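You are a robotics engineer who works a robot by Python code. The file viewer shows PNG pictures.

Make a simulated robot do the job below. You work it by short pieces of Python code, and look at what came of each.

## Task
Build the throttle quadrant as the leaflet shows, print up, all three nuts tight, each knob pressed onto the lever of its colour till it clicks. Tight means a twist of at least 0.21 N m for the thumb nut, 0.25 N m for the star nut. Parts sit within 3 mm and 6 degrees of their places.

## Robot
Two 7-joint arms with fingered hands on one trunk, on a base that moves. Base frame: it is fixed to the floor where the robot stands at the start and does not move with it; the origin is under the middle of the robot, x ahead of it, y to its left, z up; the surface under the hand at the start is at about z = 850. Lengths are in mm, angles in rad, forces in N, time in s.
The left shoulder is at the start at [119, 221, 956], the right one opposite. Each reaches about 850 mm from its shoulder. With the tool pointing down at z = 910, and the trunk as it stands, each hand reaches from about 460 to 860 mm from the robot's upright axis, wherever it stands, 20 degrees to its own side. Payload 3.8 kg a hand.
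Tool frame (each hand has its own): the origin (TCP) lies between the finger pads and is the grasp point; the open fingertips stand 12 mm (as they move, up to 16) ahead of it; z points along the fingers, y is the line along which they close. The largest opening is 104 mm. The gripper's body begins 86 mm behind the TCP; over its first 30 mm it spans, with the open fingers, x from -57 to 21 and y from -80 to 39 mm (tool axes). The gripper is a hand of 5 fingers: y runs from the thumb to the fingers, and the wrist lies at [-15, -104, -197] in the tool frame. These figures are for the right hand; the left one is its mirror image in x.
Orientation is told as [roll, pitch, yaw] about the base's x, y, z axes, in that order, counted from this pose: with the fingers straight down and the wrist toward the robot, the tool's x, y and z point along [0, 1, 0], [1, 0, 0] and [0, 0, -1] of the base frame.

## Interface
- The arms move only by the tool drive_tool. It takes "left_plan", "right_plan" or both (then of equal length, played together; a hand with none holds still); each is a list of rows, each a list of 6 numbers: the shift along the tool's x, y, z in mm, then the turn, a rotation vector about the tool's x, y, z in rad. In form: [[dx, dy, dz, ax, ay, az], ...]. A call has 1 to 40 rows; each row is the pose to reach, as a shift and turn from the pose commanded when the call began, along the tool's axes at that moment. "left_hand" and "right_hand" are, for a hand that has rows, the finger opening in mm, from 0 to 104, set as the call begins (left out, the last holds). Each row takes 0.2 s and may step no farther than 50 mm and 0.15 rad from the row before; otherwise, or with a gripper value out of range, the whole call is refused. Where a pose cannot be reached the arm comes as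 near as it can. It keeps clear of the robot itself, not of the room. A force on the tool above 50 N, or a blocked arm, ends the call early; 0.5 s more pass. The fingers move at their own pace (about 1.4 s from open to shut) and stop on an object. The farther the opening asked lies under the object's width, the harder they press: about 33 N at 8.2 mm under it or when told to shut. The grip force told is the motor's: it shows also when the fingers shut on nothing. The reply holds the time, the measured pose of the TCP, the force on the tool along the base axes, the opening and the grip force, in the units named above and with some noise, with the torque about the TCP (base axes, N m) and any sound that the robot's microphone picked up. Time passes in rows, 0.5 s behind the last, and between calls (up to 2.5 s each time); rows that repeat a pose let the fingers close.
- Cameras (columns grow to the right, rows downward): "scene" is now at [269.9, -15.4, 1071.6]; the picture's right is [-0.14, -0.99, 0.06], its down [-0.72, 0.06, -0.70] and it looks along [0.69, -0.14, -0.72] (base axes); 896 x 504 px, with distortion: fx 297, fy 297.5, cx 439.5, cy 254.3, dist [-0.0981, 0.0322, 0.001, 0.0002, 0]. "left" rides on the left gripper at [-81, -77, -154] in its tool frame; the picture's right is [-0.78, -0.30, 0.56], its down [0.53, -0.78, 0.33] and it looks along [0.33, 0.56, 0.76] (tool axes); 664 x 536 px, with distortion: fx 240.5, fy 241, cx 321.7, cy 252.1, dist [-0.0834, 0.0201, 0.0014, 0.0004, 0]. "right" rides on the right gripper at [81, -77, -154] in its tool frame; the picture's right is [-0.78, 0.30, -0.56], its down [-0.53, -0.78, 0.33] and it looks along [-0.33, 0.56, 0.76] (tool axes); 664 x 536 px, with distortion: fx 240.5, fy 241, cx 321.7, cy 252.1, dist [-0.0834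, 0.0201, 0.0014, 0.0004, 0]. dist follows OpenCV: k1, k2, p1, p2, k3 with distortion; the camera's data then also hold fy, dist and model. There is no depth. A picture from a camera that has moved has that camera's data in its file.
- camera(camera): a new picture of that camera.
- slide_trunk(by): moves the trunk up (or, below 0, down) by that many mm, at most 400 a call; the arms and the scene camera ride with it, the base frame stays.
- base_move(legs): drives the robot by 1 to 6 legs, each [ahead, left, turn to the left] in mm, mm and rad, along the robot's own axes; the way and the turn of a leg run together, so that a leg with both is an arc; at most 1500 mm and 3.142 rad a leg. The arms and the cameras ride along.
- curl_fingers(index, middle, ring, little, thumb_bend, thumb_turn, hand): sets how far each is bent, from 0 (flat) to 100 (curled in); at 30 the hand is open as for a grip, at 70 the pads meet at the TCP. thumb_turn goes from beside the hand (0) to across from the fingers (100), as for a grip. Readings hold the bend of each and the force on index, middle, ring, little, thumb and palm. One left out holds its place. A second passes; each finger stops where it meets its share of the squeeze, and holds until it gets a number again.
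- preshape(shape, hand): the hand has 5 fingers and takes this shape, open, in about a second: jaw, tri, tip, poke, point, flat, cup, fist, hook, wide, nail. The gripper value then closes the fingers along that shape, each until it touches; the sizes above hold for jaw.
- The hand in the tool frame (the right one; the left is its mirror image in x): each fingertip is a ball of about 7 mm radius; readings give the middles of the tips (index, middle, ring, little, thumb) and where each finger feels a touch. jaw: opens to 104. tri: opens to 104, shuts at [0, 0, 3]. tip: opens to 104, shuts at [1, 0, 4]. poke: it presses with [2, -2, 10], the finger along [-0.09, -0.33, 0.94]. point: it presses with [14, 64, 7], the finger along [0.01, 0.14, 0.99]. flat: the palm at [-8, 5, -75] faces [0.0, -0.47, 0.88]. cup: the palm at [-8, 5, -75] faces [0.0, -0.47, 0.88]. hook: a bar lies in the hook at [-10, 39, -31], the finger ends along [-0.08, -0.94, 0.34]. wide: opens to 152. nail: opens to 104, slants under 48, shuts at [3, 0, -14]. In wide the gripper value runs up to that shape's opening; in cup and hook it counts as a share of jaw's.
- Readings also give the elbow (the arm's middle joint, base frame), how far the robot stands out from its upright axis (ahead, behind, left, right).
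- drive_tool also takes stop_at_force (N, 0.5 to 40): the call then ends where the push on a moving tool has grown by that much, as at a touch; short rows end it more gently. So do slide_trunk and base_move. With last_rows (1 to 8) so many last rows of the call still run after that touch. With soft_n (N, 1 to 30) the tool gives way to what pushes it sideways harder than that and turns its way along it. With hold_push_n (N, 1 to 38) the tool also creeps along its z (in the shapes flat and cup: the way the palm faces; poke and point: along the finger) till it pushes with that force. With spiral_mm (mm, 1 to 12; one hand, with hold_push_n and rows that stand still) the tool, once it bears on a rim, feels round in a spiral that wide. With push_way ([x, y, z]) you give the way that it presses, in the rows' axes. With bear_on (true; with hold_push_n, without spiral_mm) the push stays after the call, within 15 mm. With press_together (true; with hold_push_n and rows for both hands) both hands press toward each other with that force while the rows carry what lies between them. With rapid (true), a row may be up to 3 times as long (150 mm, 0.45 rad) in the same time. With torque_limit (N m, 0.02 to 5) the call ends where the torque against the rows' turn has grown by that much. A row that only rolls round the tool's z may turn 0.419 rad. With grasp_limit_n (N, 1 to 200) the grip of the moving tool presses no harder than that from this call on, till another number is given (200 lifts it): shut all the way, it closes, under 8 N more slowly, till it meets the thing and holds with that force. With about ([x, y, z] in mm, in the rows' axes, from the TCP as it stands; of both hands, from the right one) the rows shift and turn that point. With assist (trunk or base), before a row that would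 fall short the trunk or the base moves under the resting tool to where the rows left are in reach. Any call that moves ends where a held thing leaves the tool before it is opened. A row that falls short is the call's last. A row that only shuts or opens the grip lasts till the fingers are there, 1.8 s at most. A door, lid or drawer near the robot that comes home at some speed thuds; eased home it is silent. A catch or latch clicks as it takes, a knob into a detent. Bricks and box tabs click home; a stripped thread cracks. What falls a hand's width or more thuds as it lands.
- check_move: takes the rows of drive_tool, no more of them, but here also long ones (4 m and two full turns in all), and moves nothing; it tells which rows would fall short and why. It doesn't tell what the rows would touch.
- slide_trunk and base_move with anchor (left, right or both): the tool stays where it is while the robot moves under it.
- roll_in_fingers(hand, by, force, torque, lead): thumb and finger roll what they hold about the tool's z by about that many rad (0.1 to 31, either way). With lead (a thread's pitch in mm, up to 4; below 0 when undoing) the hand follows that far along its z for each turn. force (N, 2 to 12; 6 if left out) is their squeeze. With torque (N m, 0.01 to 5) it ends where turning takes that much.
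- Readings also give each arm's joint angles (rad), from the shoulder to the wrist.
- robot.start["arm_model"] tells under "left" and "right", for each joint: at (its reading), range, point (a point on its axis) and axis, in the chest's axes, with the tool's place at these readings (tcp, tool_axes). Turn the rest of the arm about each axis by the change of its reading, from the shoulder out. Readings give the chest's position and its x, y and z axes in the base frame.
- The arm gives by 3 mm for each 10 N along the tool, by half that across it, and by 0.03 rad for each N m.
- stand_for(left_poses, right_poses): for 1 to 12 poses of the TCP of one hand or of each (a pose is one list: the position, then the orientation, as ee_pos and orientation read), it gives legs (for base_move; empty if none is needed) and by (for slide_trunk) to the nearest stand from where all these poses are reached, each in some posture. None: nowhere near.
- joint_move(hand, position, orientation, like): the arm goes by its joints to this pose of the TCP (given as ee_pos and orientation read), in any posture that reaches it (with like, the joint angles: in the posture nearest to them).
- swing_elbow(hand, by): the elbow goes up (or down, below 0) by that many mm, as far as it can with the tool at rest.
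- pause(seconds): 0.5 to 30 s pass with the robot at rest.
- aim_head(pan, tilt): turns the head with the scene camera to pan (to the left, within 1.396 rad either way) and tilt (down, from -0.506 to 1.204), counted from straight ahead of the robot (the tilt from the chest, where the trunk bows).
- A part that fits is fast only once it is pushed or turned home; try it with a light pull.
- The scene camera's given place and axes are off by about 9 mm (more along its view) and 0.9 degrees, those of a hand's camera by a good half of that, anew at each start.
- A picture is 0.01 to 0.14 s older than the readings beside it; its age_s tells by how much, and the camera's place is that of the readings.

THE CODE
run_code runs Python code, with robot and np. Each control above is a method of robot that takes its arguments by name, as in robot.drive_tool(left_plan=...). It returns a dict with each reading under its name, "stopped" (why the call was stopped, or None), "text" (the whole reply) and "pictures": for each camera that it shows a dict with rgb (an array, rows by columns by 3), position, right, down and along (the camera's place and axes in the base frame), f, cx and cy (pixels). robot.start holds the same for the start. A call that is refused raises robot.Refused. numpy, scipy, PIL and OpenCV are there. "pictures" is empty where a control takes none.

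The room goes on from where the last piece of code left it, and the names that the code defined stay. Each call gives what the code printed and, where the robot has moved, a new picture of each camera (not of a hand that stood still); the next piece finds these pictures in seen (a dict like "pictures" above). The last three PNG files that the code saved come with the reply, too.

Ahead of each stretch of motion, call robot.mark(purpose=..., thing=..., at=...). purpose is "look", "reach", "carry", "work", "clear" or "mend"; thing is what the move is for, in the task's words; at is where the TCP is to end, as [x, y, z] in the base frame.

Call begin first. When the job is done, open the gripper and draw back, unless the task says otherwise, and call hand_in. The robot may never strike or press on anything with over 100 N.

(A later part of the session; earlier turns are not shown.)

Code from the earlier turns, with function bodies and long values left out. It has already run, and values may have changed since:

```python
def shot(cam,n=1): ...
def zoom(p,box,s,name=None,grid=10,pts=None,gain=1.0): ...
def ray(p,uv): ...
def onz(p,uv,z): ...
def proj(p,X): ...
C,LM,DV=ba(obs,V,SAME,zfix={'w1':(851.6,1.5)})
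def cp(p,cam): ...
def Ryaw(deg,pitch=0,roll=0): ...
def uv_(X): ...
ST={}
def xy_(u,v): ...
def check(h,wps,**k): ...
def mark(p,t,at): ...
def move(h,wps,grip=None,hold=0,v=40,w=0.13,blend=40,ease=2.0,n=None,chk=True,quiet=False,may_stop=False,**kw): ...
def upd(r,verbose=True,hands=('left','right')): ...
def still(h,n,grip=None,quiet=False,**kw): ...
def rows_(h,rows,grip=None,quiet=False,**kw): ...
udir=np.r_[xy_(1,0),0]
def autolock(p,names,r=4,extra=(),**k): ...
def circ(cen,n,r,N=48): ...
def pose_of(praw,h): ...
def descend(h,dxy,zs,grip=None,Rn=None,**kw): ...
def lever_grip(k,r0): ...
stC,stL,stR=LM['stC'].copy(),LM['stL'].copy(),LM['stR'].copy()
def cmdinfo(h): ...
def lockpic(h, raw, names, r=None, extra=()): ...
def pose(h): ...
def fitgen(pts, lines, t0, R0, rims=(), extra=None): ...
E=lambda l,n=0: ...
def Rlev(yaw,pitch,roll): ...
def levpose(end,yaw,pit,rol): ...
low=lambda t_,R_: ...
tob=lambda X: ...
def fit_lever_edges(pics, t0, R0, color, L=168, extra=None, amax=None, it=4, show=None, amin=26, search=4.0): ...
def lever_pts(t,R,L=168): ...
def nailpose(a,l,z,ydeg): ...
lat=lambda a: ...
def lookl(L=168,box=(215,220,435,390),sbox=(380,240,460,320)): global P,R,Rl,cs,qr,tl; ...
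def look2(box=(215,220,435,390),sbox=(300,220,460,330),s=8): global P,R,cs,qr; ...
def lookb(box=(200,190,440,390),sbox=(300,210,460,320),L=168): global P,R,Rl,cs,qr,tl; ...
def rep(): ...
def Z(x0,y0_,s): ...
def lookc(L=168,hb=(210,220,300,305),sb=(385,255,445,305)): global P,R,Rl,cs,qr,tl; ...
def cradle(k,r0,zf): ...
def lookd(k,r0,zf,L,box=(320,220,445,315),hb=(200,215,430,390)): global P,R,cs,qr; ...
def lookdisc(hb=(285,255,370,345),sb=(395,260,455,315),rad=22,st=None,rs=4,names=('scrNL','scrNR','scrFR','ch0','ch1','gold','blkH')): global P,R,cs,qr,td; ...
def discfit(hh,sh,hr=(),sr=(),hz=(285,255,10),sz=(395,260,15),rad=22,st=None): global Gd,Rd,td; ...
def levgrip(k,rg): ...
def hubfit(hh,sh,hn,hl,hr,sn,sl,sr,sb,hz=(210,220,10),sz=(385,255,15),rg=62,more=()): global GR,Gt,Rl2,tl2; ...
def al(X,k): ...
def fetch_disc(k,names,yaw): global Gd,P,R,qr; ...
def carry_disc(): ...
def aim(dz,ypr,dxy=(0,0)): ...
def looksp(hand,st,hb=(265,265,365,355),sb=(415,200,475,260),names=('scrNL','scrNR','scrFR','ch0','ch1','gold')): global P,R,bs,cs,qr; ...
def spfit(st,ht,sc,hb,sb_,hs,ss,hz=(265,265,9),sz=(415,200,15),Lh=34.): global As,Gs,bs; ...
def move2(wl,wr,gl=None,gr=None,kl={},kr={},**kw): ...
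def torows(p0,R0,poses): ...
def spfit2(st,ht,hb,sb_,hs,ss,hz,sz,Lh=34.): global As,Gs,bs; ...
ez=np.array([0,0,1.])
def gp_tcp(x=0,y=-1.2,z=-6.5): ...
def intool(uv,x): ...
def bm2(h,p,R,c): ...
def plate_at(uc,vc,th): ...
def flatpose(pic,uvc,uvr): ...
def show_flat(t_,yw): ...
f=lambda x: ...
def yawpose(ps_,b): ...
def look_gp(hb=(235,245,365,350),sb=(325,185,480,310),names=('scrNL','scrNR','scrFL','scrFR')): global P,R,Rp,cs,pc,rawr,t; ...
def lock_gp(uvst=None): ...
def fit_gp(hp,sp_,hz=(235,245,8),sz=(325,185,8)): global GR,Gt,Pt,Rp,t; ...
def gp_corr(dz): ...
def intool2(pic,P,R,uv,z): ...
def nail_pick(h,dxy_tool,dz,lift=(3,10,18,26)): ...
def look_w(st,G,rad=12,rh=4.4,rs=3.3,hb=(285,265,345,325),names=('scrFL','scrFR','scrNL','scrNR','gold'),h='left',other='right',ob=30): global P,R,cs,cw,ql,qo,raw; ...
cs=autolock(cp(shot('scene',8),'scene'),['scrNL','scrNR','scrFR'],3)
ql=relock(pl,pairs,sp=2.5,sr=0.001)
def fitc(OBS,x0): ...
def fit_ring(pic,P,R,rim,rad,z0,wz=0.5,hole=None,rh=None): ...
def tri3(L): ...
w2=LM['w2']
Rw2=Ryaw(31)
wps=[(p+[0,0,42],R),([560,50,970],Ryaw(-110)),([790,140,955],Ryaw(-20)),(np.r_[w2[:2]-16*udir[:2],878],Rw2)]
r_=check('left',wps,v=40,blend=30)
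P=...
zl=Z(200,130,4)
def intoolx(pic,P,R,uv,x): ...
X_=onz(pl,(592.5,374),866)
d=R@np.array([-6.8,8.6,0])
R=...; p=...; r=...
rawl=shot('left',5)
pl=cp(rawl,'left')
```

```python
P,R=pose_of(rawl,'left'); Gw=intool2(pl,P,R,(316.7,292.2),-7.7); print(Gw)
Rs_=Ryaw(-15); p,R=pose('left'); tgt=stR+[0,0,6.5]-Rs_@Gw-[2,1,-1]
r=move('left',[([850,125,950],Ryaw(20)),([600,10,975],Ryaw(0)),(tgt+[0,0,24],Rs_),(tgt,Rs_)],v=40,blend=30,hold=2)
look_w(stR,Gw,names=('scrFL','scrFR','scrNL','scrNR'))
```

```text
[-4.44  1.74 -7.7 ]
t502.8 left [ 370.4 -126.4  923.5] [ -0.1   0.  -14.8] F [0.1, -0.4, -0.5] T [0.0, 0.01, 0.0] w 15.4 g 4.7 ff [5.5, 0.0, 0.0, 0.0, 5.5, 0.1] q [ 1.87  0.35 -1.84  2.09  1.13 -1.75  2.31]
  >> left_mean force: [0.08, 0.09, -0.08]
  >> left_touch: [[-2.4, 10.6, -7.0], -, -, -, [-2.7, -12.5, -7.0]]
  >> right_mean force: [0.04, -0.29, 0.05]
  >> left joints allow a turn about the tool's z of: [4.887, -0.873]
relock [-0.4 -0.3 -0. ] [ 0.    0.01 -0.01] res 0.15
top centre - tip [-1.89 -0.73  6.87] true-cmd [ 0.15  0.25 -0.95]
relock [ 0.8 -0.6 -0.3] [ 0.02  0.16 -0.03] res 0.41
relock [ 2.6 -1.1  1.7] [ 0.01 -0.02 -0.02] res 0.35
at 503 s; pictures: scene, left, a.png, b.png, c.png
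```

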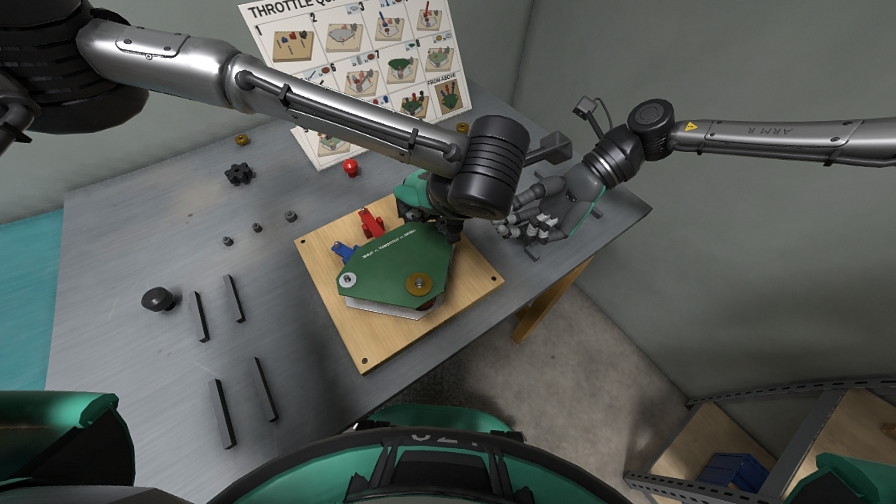

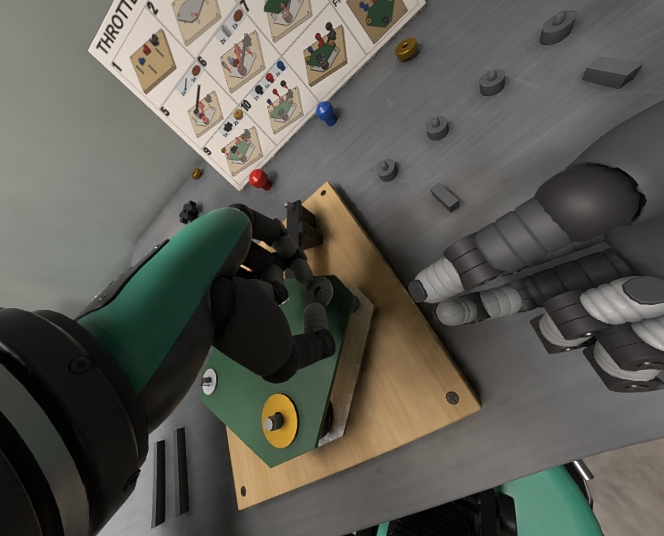

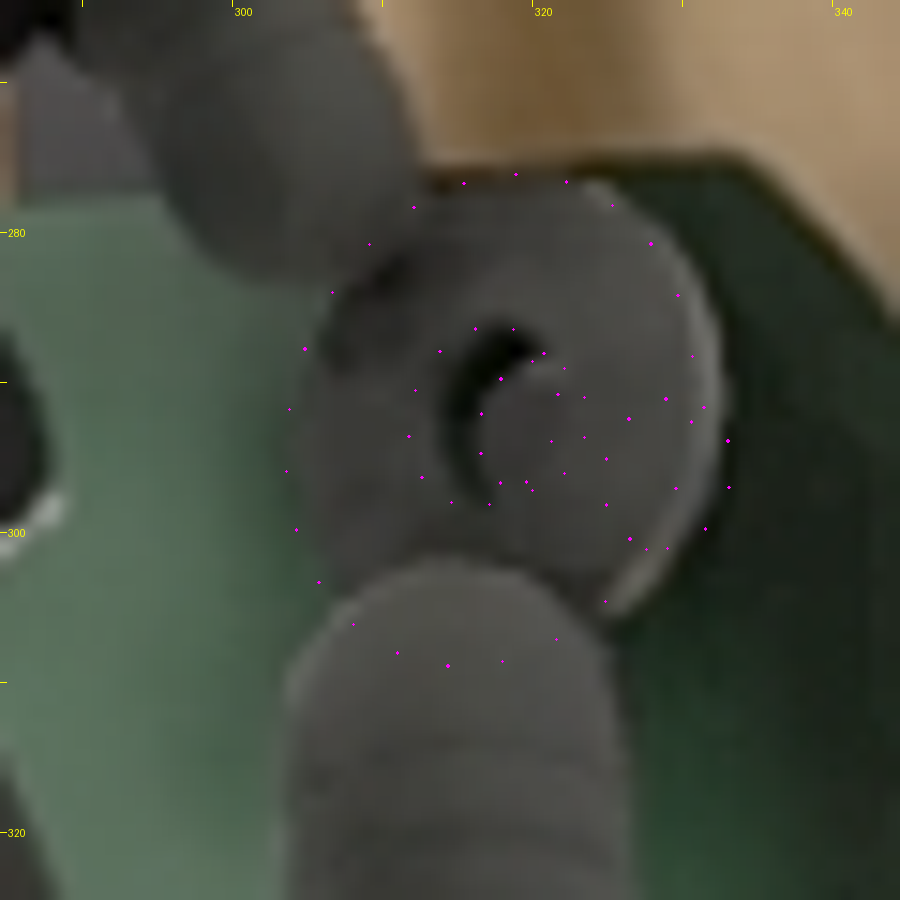

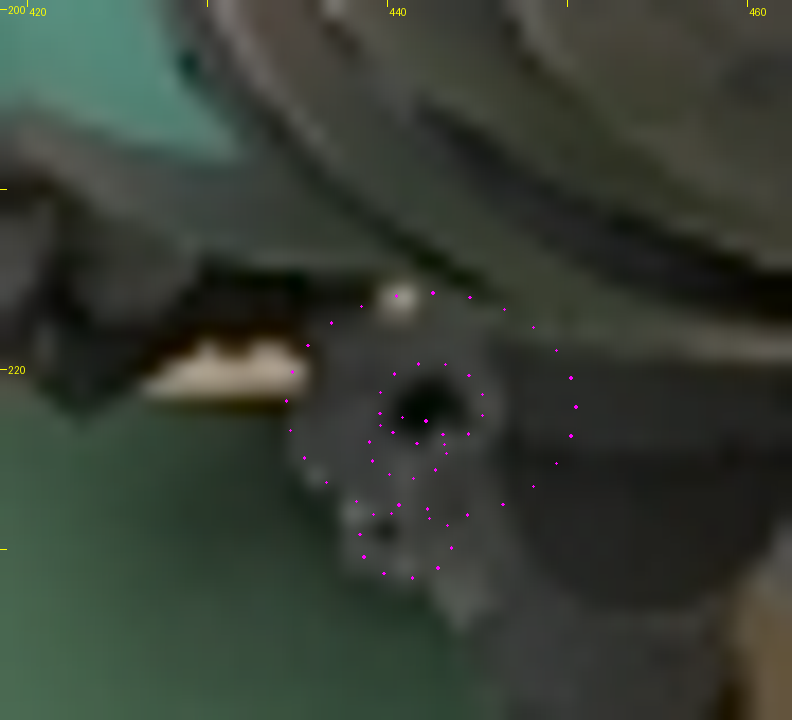

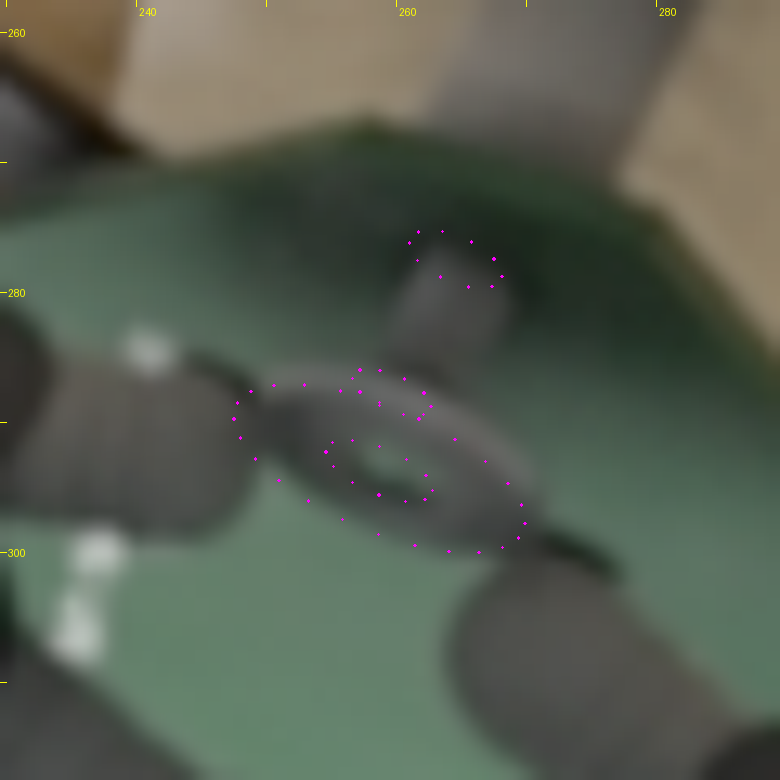

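```python
X_,res=tri3([(ql,(317.5,292.2),1),(cs,(442.3,221.8),.7),(qo,(259.1,293.6),.8)]); e=X_-stR; print(e,res)
assert np.abs(e[:2]).max()<3.5
r=descend('left',(-e[0],-e[1]),[0.5,1.5,3,4.5,6,8,11,14,e[2]+9.8],stop_at_force=2.0)
look_w(stR,Gw,names=('scrFL','scrFR','scrNL','scrNR'))
```

```text
[-2.17 -1.1   6.63] [-0.11  0.    0.33  0.15 -0.06 -0.1 ]
t504.6 left [ 372.2 -125.6  918.4] [ -0.1   0.1 -14.8] F [0.2, -0.4, 0.1] T [0.02, -0.01, 0.03] w 15.4 g 5.2 ff [5.5, 0.0, 0.0, 0.1, 5.5, 0.1] q [ 1.86  0.36 -1.84  2.09  1.12 -1.74  2.31]
  >> left_touch: [[-3.2, 10.2, -7.1], -, -, -, [-3.6, -11.9, -7.0]]
  >> left joints allow a turn about the tool's z of: [4.887, -0.873]
  >> stopped in row 6 (left hand): the force on the tool changed by as much as was asked; the commanded pose now lies on the row's line, as far along as the tool got
relock [-0.3 -0.3  0.9] [ 0.01  0.01 -0.02] res 0.29
top centre - tip [ 0.02 -0.26  2.21] true-cmd [-0.2  -0.32 -0.36]
relock [-0.9  0.8  0.5] [-0.12 -0.13 -0.36] res 0.62
relock [ 2.6 -1.1  1.7] [ 0.01 -0.02 -0.02] res 0.35
at 505 s; pictures: scene, left, a.png, b.png, c.png
```

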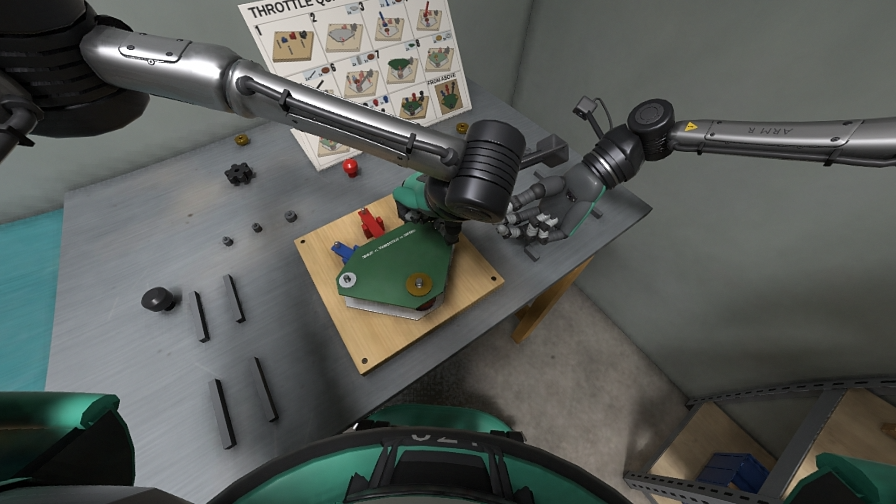

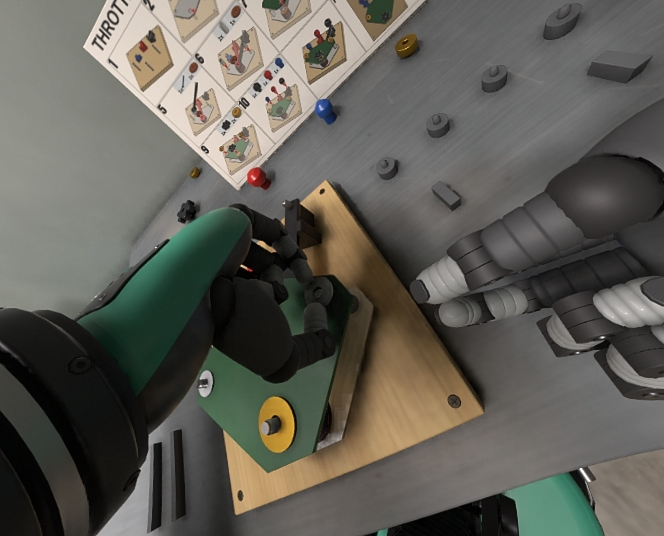

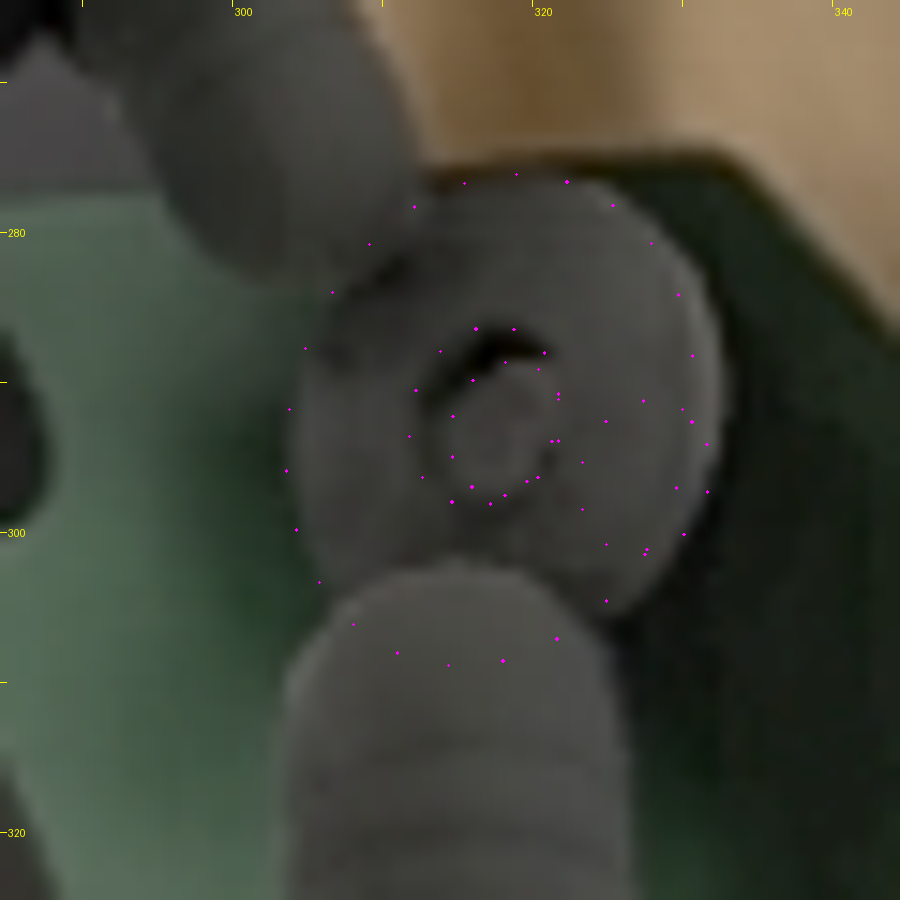

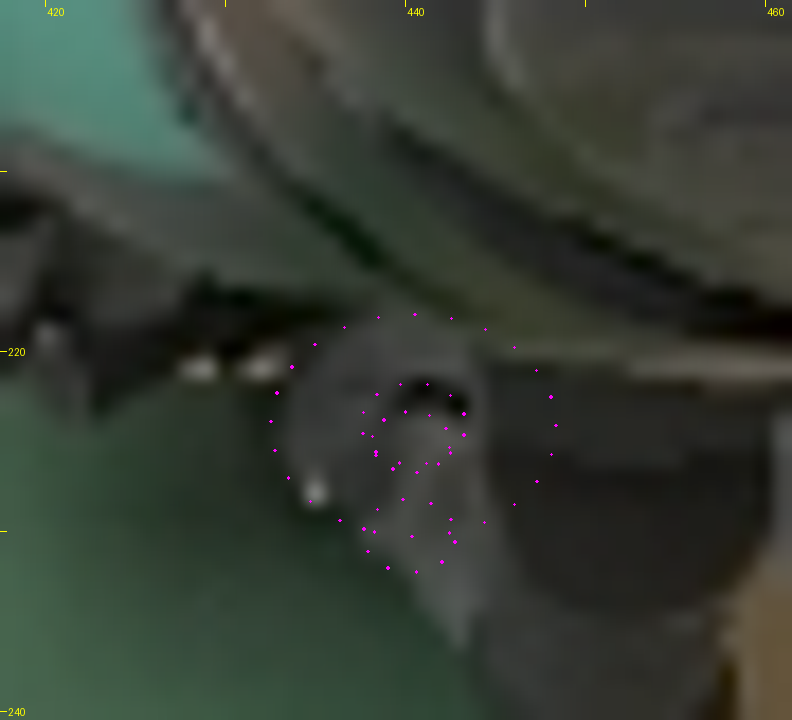

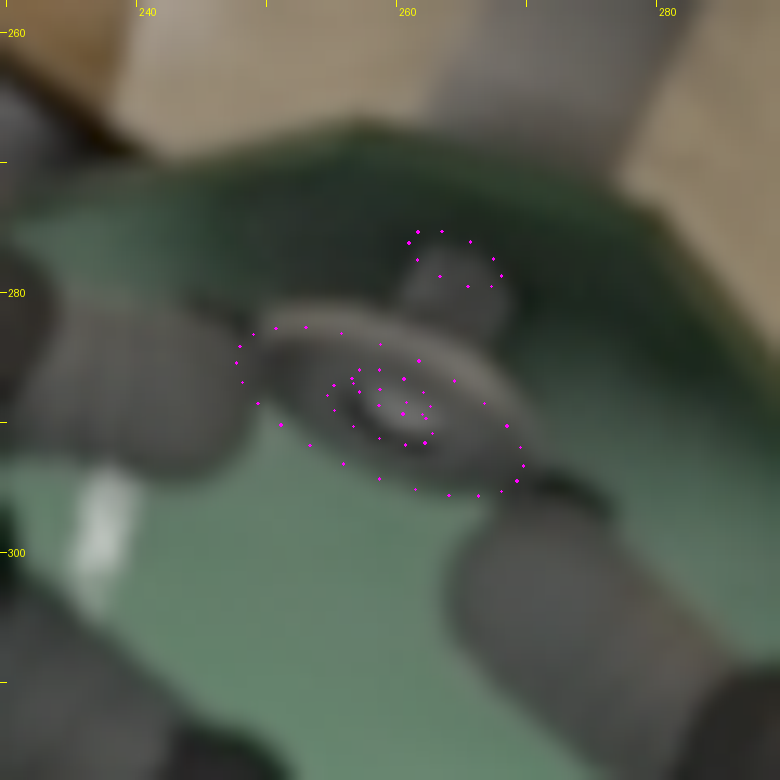

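```python
r=descend('left',(0.45,0.7),[-0.7,-0.7,0.5,2,3.5,5.5,8,10.5,12],stop_at_force=2.0)
look_w(stR,Gw,names=('scrFL','scrFR','scrNL','scrNR'))
```

```text
t506.9 left [ 371.1 -125.7  909.6] [ -0.1   0.1 -14.8] F [-0.6, -0.2, -1.3] T [0.0, 0.01, -0.01] w 15.3 g 5.0 ff [5.2, 0.1, 0.1, 0.1, 5.8, 0.0] q [ 1.84  0.36 -1.86  2.09  1.1  -1.74  2.32]
  >> left_touch: [[-2.5, 9.8, -7.3], -, -, -, [-2.3, -12.1, -7.2]]
  >> left joints allow a turn about the tool's z of: [4.887, -0.873]
  >> stopped in row 9 (left hand): the force on the tool changed by as much as was asked; the commanded pose now lies on the row's line, as far along as the tool got
relock [-0.9 -1.3 -0.2] [-0.01  0.01 -0.01] res 0.13
top centre - tip [ 0.41  0.22 -6.89] true-cmd [-0.16 -0.54 -0.7 ]
relock [-1.8  1.   0.9] [-0.19 -0.23 -0.12] res 0.78
relock [ 2.6 -1.1  1.8] [ 0.01 -0.02 -0.02] res 0.35
at 507 s; pictures: scene, left, a.png, b.png, c.png
```

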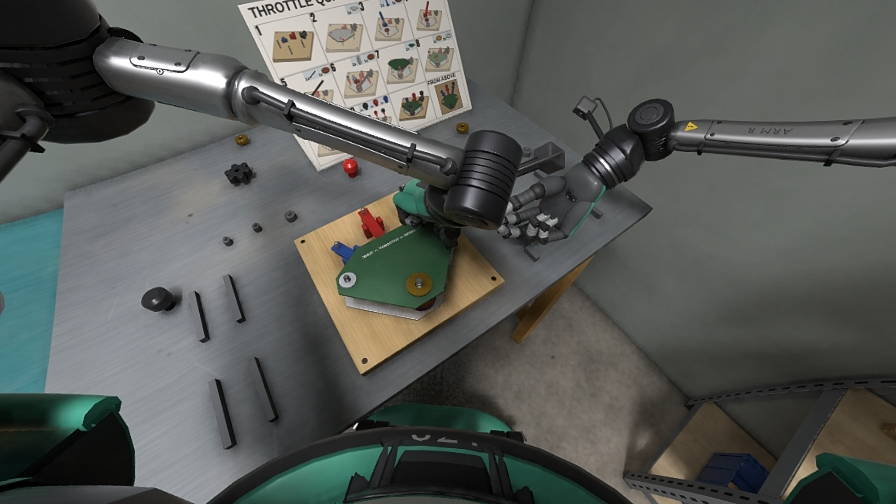

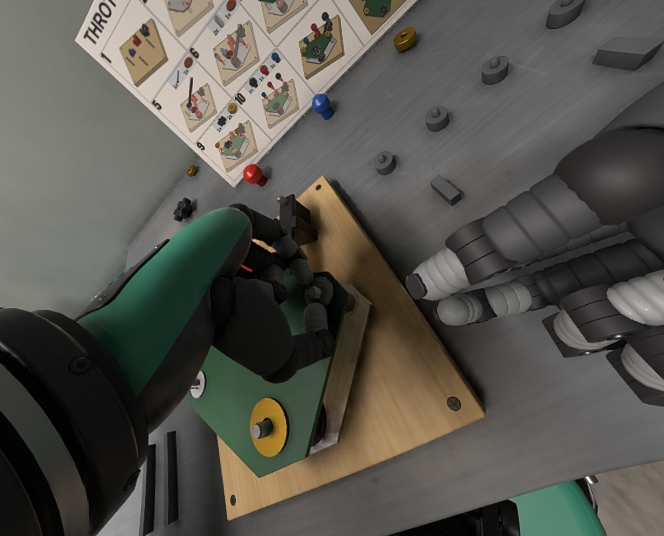

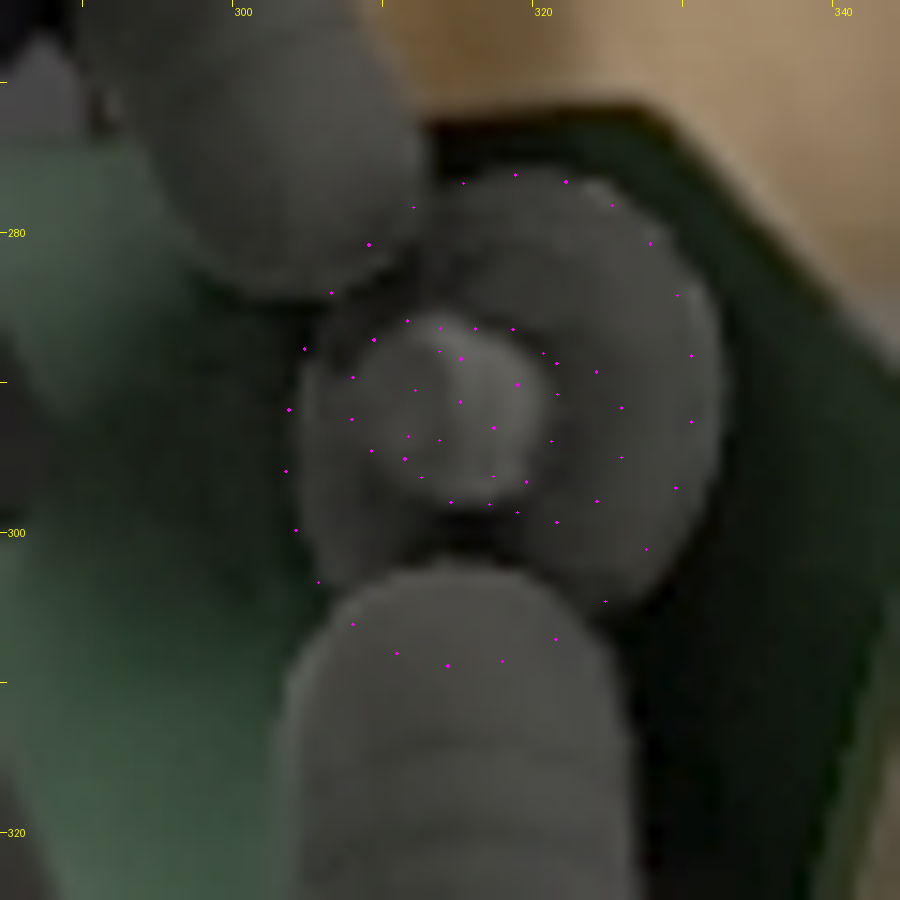

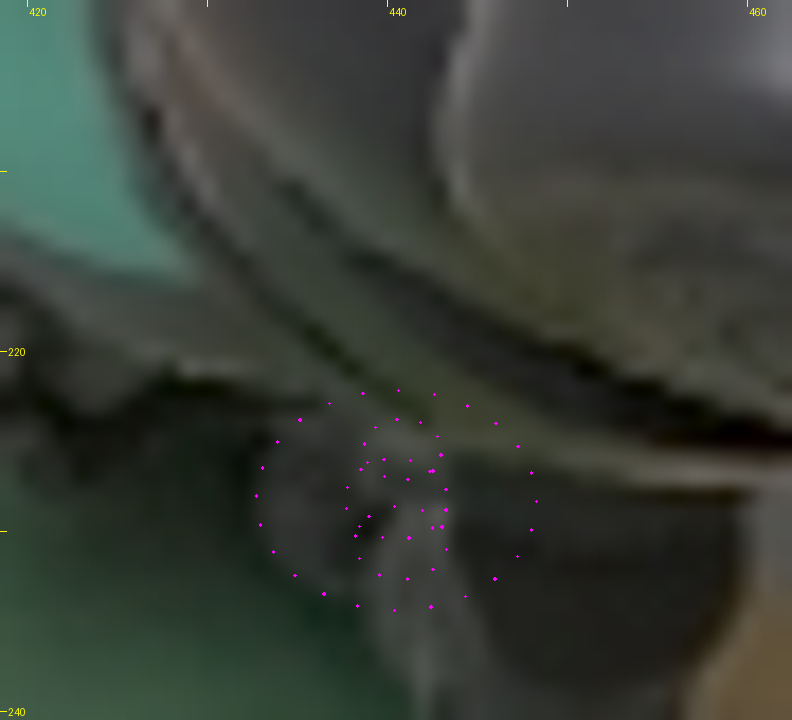

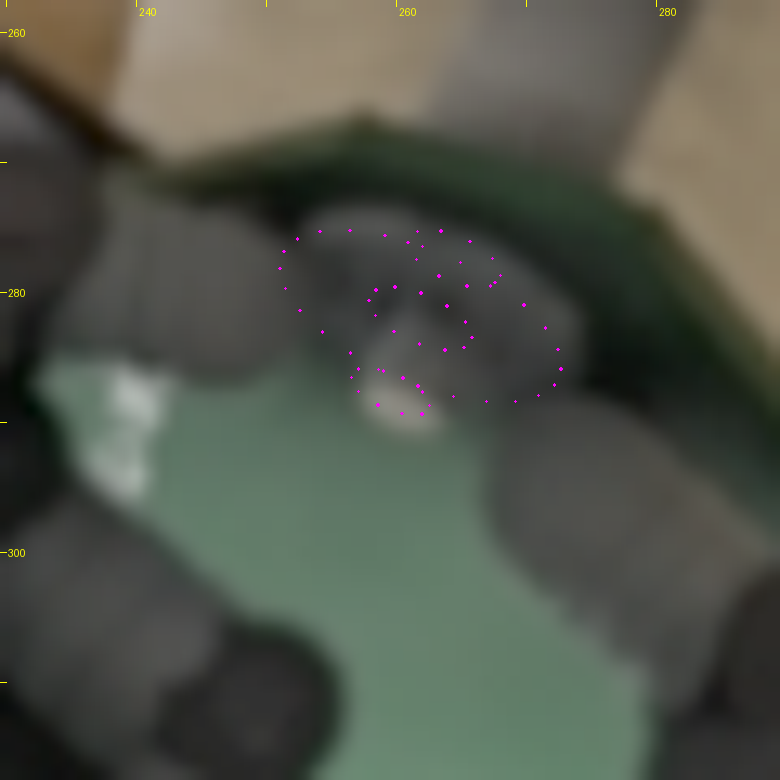

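```python
r=descend('left',(0,0),[1.2,2.4],quiet=True)
p,R=pose('left'); mark('clear','white washer',p+[0,0,45])
r=still('left',2,grip=27,quiet=True)
r=move('left',[(p+[0,0,25],R),(p+[60,40,62],Ryaw(-20))],blend=20,v=30)
r=upd(robot.preshape(shape='tip',hand='left'),False); print(np.array(r['left_fingertips']))
rawl=shot('left',6); ql,P,R=lockpic('left',rawl,['scrFL','scrFR','scrNL','scrNR'])
c_=proj(ql,LM['tn1'])[0].round().astype(int); zoom(ql,(c_[0]-30,c_[1]-25,c_[0]+30,c_[1]+30),14,'a.png',gain=1.4,pts=proj(ql,np.concatenate([circ(LM['tn1']-[0,0,z],ez,14,16) for z in (0,10)]+[circ(LM['tn1']-[0,0,16],ez,6,8)])))
cs=autolock(cp(shot('scene',8),'scene'),['scrNL','scrNR'],3); zoom(cs,(220,120,270,195),14,'b.png',gain=1.6,pts=proj(cs,np.concatenate([circ(LM['tn2']-[0,0,z],ez,14,12) for z in (0,10)]+[circ(LM['star'],ez,25,12)])))
```

```text
>> left_touch: [[-2.8, 9.9, -7.4], -, -, -, [-3.3, -12.8, -7.0]]
  >> left_mean force: [-0.18, 0.04, -0.03]
  >> right_mean force: [0.07, 0.12, 0.09]
t510.8 left [433.5 -84.6 970.3] [  0.1  -0.1 -20.2] F [0.1, -0.1, -0.1] T [0.0, -0.01, -0.03] w 26.9 g 0.0 ff [0.0, 0.0, 0.1, 0.0, 0.0, 0.0] q [ 1.97  0.68 -1.81  2.27  1.12 -1.7   2.06]
  >> left joints allow a turn about the tool's z of: [4.712, -1.571]
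[[ -0.3  56.9   3.7]
 [  9.9  -3.8 -47.3]
 [ 25.7  -6.8 -54.5]
 [ 36.5  -8.1 -61.6]
 [ -0.9 -58.7   1.6]]
relock [-0.  -1.5  0.3] [-0.01 -0.    0.  ] res 0.1
relock [-0.2 -0.   0.3] [-0.07  0.03 -0.02] res 0.06
at 512 s; pictures: scene, left, a.png, b.png
```

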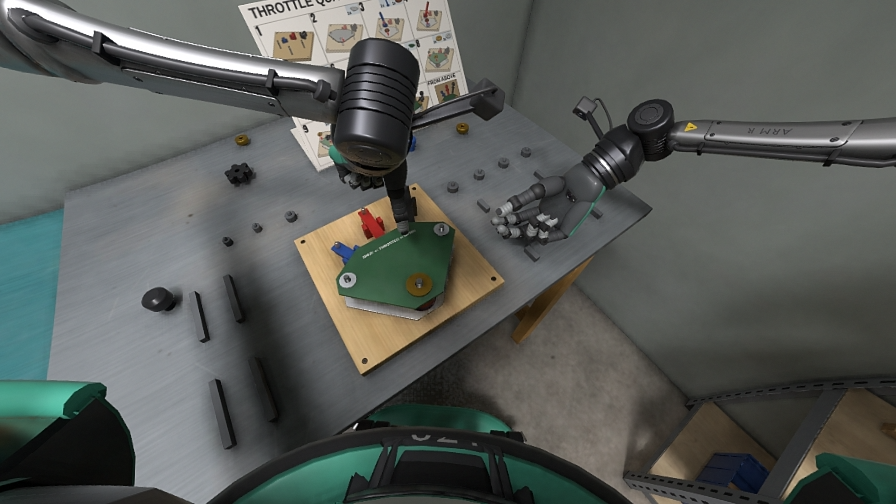

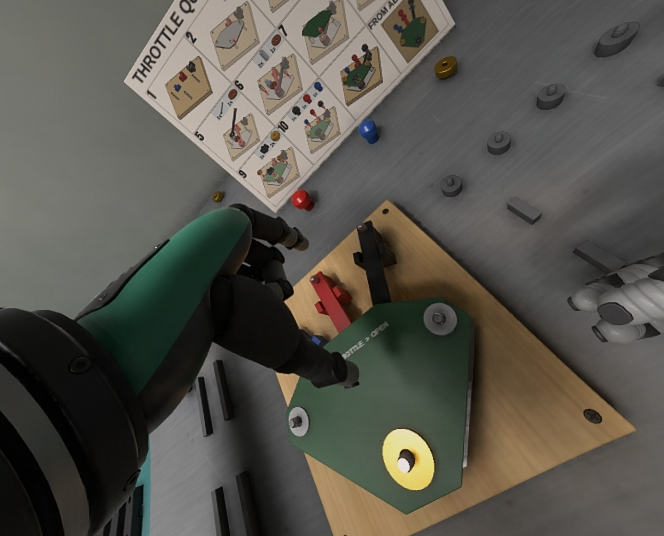

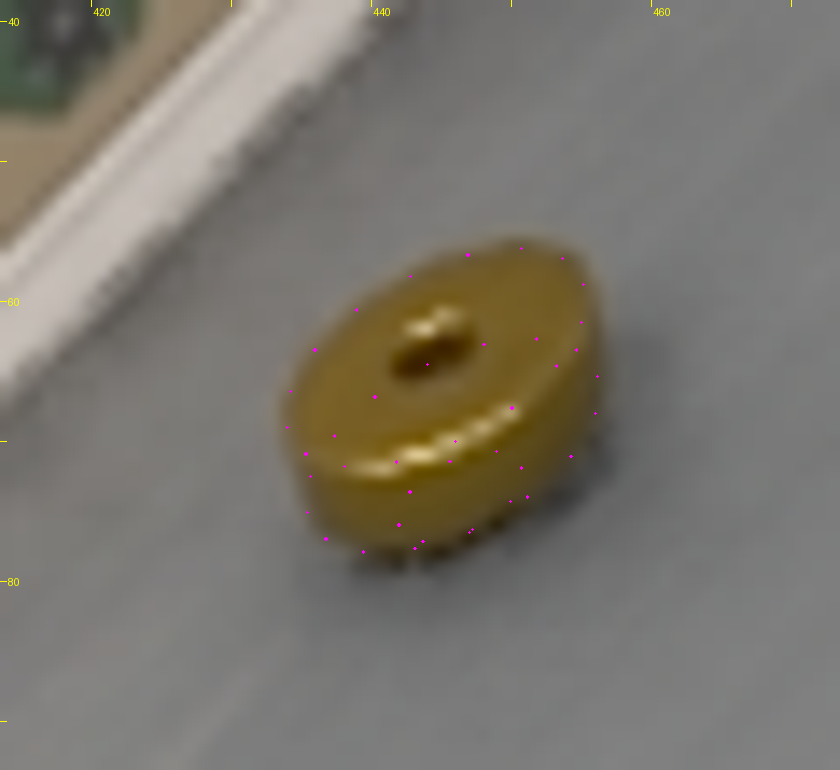

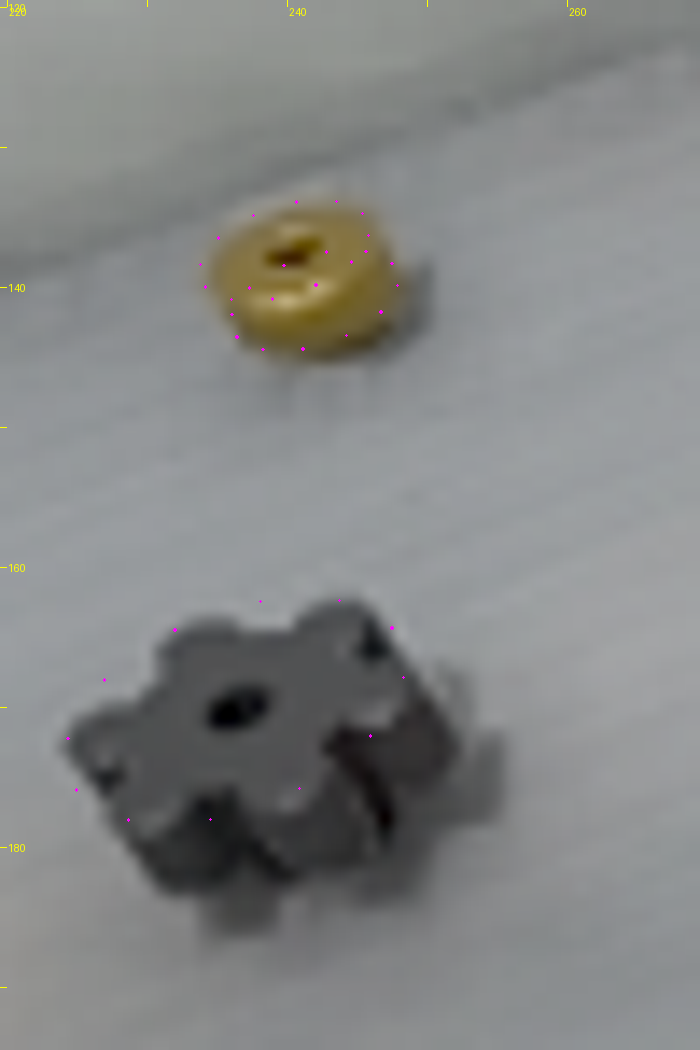

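```python
tn=LM['tn2']; Rn2=Ryaw(-22); mark('reach','thumb nut',[tn[0],tn[1],866])
r=move('left',[([640,60,965],Rn2),([810,35,935],Rn2),(np.r_[tn[:2]-14*udir[:2],888],Rn2)],grip=42,v=40,blend=40,hold=1)
rawl=shot('left',6); pl=cp(rawl,'left'); P,R=pose_of(rawl,'left'); T=cmdinfo('left')[2]; print(T.round(1))
Q=np.r_[circ(tn,ez,14.5,12),[np.r_[xy_(963,v),850] for v in range(50,300,10)],P+T@R.T]
zoom(pl,(220,180,420,380),5,'a.png',gain=1.5,pts=proj(pl,Q))
```

```text
t515.6 left [913.4  -4.1 886.7] [  0.    0.2 -22.1] F [-0.8, 0.1, 0.6] T [0.01, 0.01, -0.03] w 42.6 g 0.1 ff [0.1, 0.0, 0.0, 0.2, 0.0, 0.0] q [ 1.68  0.84 -1.88  0.77  1.48 -0.76  0.53]
  >> left joints allow a turn about the tool's z of: [0.524, -0.698]
[[ -0.1  28.1   3.9]
 [  8.8  -4.1 -47.4]
 [ 25.1  -7.  -55.4]
 [ 35.9  -7.7 -61.4]
 [  0.3 -28.8   2.6]]
at 516 s; pictures: scene, left, a.png
```

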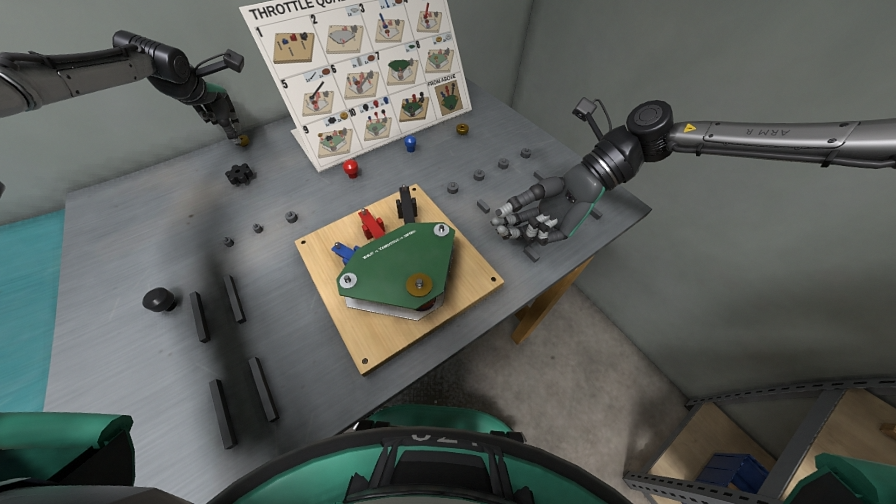

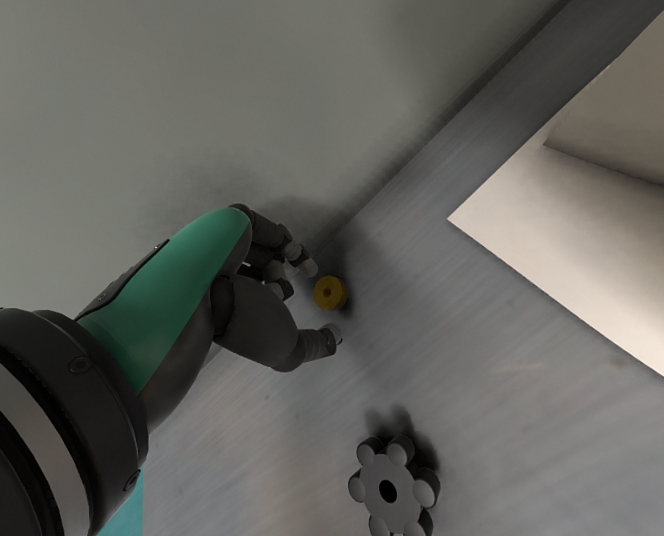

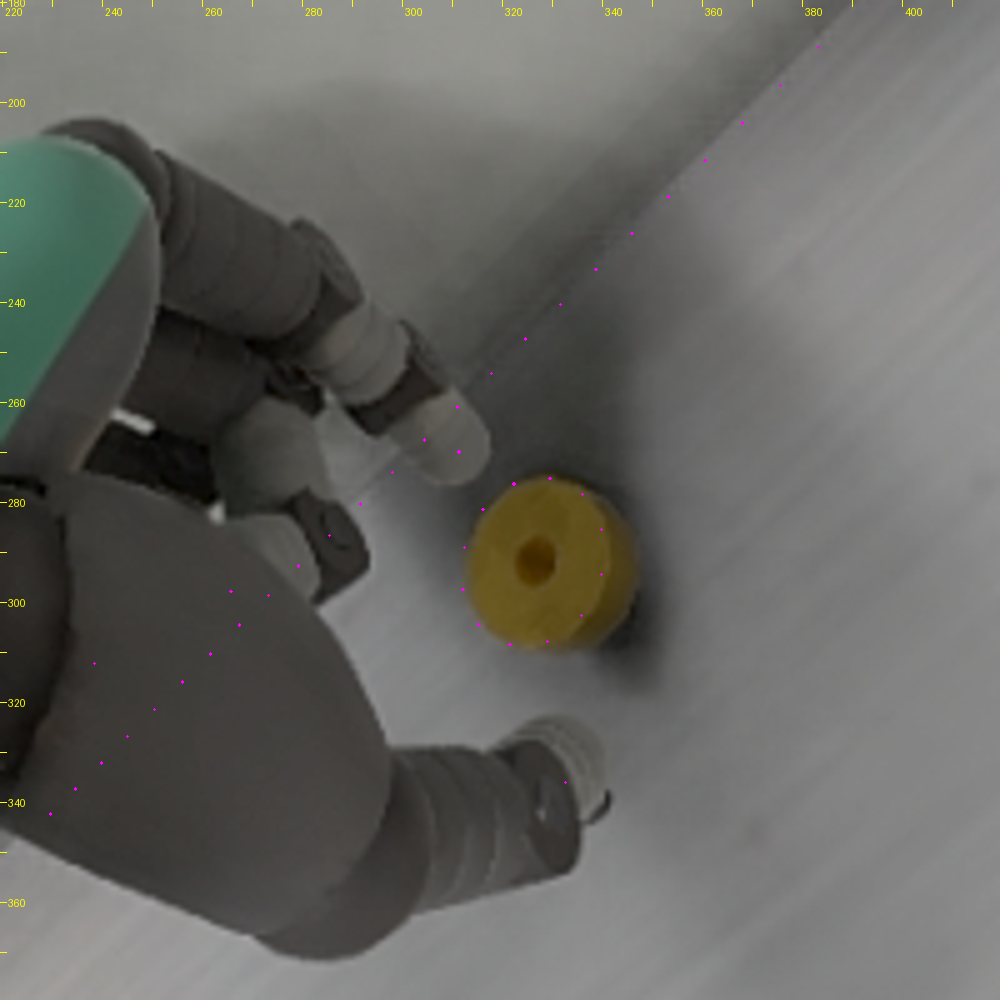

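```python
zl=Z(220,180,5)
for z in (19,21,23):
    c_=intool2(pl,P,R,zl(537,562),z); a_=intool2(pl,P,R,zl(549,477),z); b_=intool2(pl,P,R,zl(525,648),z); print(z,c_.round(1),np.linalg.norm(a_-b_).round(2))
c_=intool2(pl,P,R,zl(537,562),21)
p,R=pose('left'); d=R@np.array([c_[0]-1,c_[1]-1.3,0])
r=move('left',[(p+d-[0,0,8],R),(p+d-[0,0,20.7],R)],v=5,blend=4,stop_at_force=3)
assert not r['stopped']
r=still('left',4,grip=0,grasp_limit_n=6); print(cmdinfo('left')[2][[0,4]].round(1))
rawl=shot('left',5); pl=cp(rawl,'left'); zoom(pl,(280,245,360,345),10,'a.png',gain=1.7)
```

```text
19 [ 0.6 10.9 19. ] 29.01
21 [ 1.6 11.9 21. ] 29.36
23 [ 2.6 12.9 23. ] 29.7
t517.7 left [924.1  -6.7 867. ] [ -0.1   0.2 -22.1] F [0.2, -0.4, 0.0] T [0.01, 0.0, 0.02] w 42.6 g 0.0 ff [0.0, 0.1, 0.0, 0.1, 0.1, 0.1] q [ 1.6   0.74 -1.83  0.59  1.54 -0.73  0.42]
  >> left joints allow a turn about the tool's z of: [0.175, -0.524]
t519.8 left [924.2  -6.5 867.2] [ -0.1   0.2 -22.1] F [-1.3, 0.5, -0.6] T [0.03, 0.0, 0.04] w 25.9 g 2.6 ff [2.9, 0.1, 0.0, 0.1, 3.4, 0.0] q [ 1.6   0.75 -1.83  0.59  1.54 -0.73  0.42]
  >> left_mean force: [-0.07, 0.03, -0.13]
  >> left_touch: [[1.4, 13.7, 4.2], -, -, -, [1.1, -15.8, 3.2]]
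  >> right_mean force: [0.22, -0.11, -0.03]
  >> left joints allow a turn about the tool's z of: [0.175, -0.524]
[[ -0.1  19.    3.9]
 [  0.1 -22.    2.9]]
at 520 s; pictures: scene, left, a.png
```

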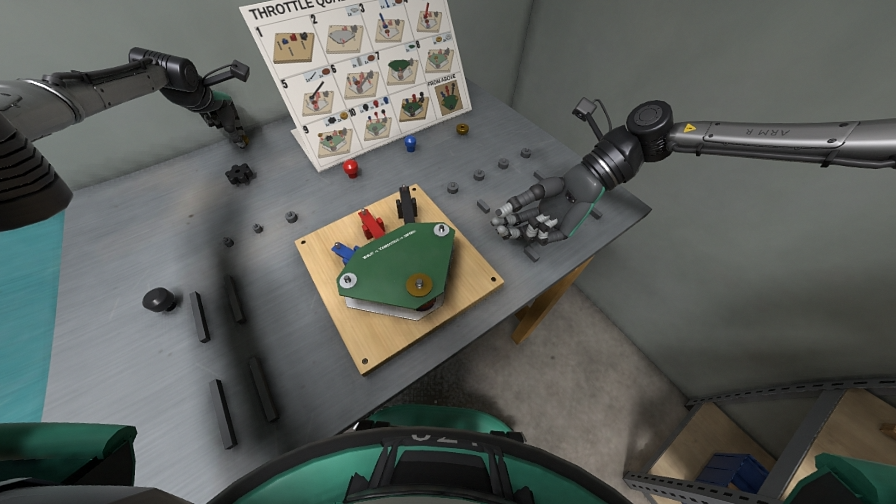

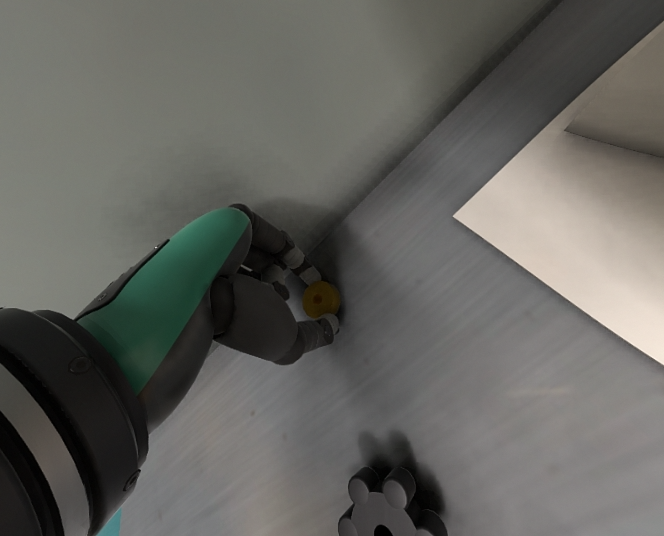

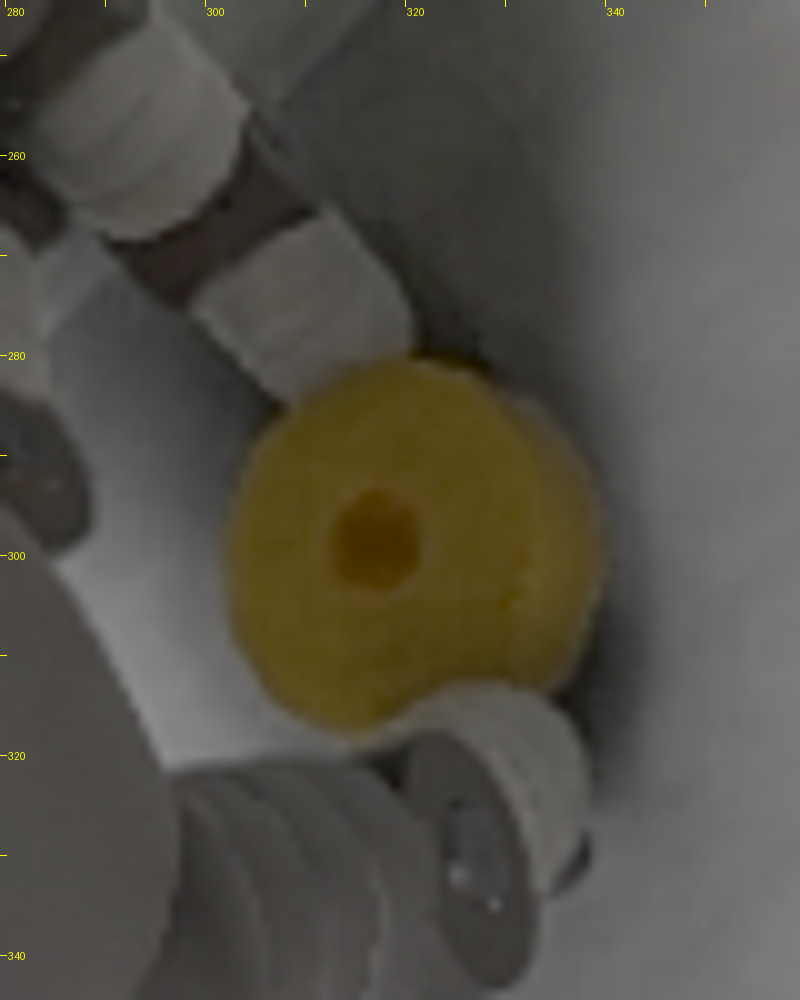

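```python
mark('carry','thumb nut',stR+[0,0,10])
p,R=pose('left')
r=rows_('left',torows(p,R,[(p+[0,0,z]-udir*max(0,z-14)*.6,R) for z in (0,3,8,14,22,30)]))
rawl=shot('left',6); pl=cp(rawl,'left'); zoom(pl,(280,245,360,345),10,'a.png',gain=1.7); print(cmdinfo('left')[2][[0,4]].round(1))
```

```text
t522.0 left [913.9  -5.2 897.7] [ -0.1   0.2 -22.1] F [0.7, 0.6, -1.1] T [0.0, -0.02, 0.02] w 26.2 g 6.1 ff [5.5, 0.0, 0.0, 0.0, 5.7, 0.0] q [ 1.69  0.84 -1.85  0.78  1.46 -0.79  0.53]
  >> left_touch: [[2.0, 13.9, 4.1], -, -, -, [0.8, -16.0, 2.5]]
  >> left joints allow a turn about the tool's z of: [0.524, -0.698]
[[  0.2  19.3   3.8]
 [  0.2 -20.6   2.8]]
at 522 s; pictures: scene, left, a.png
```

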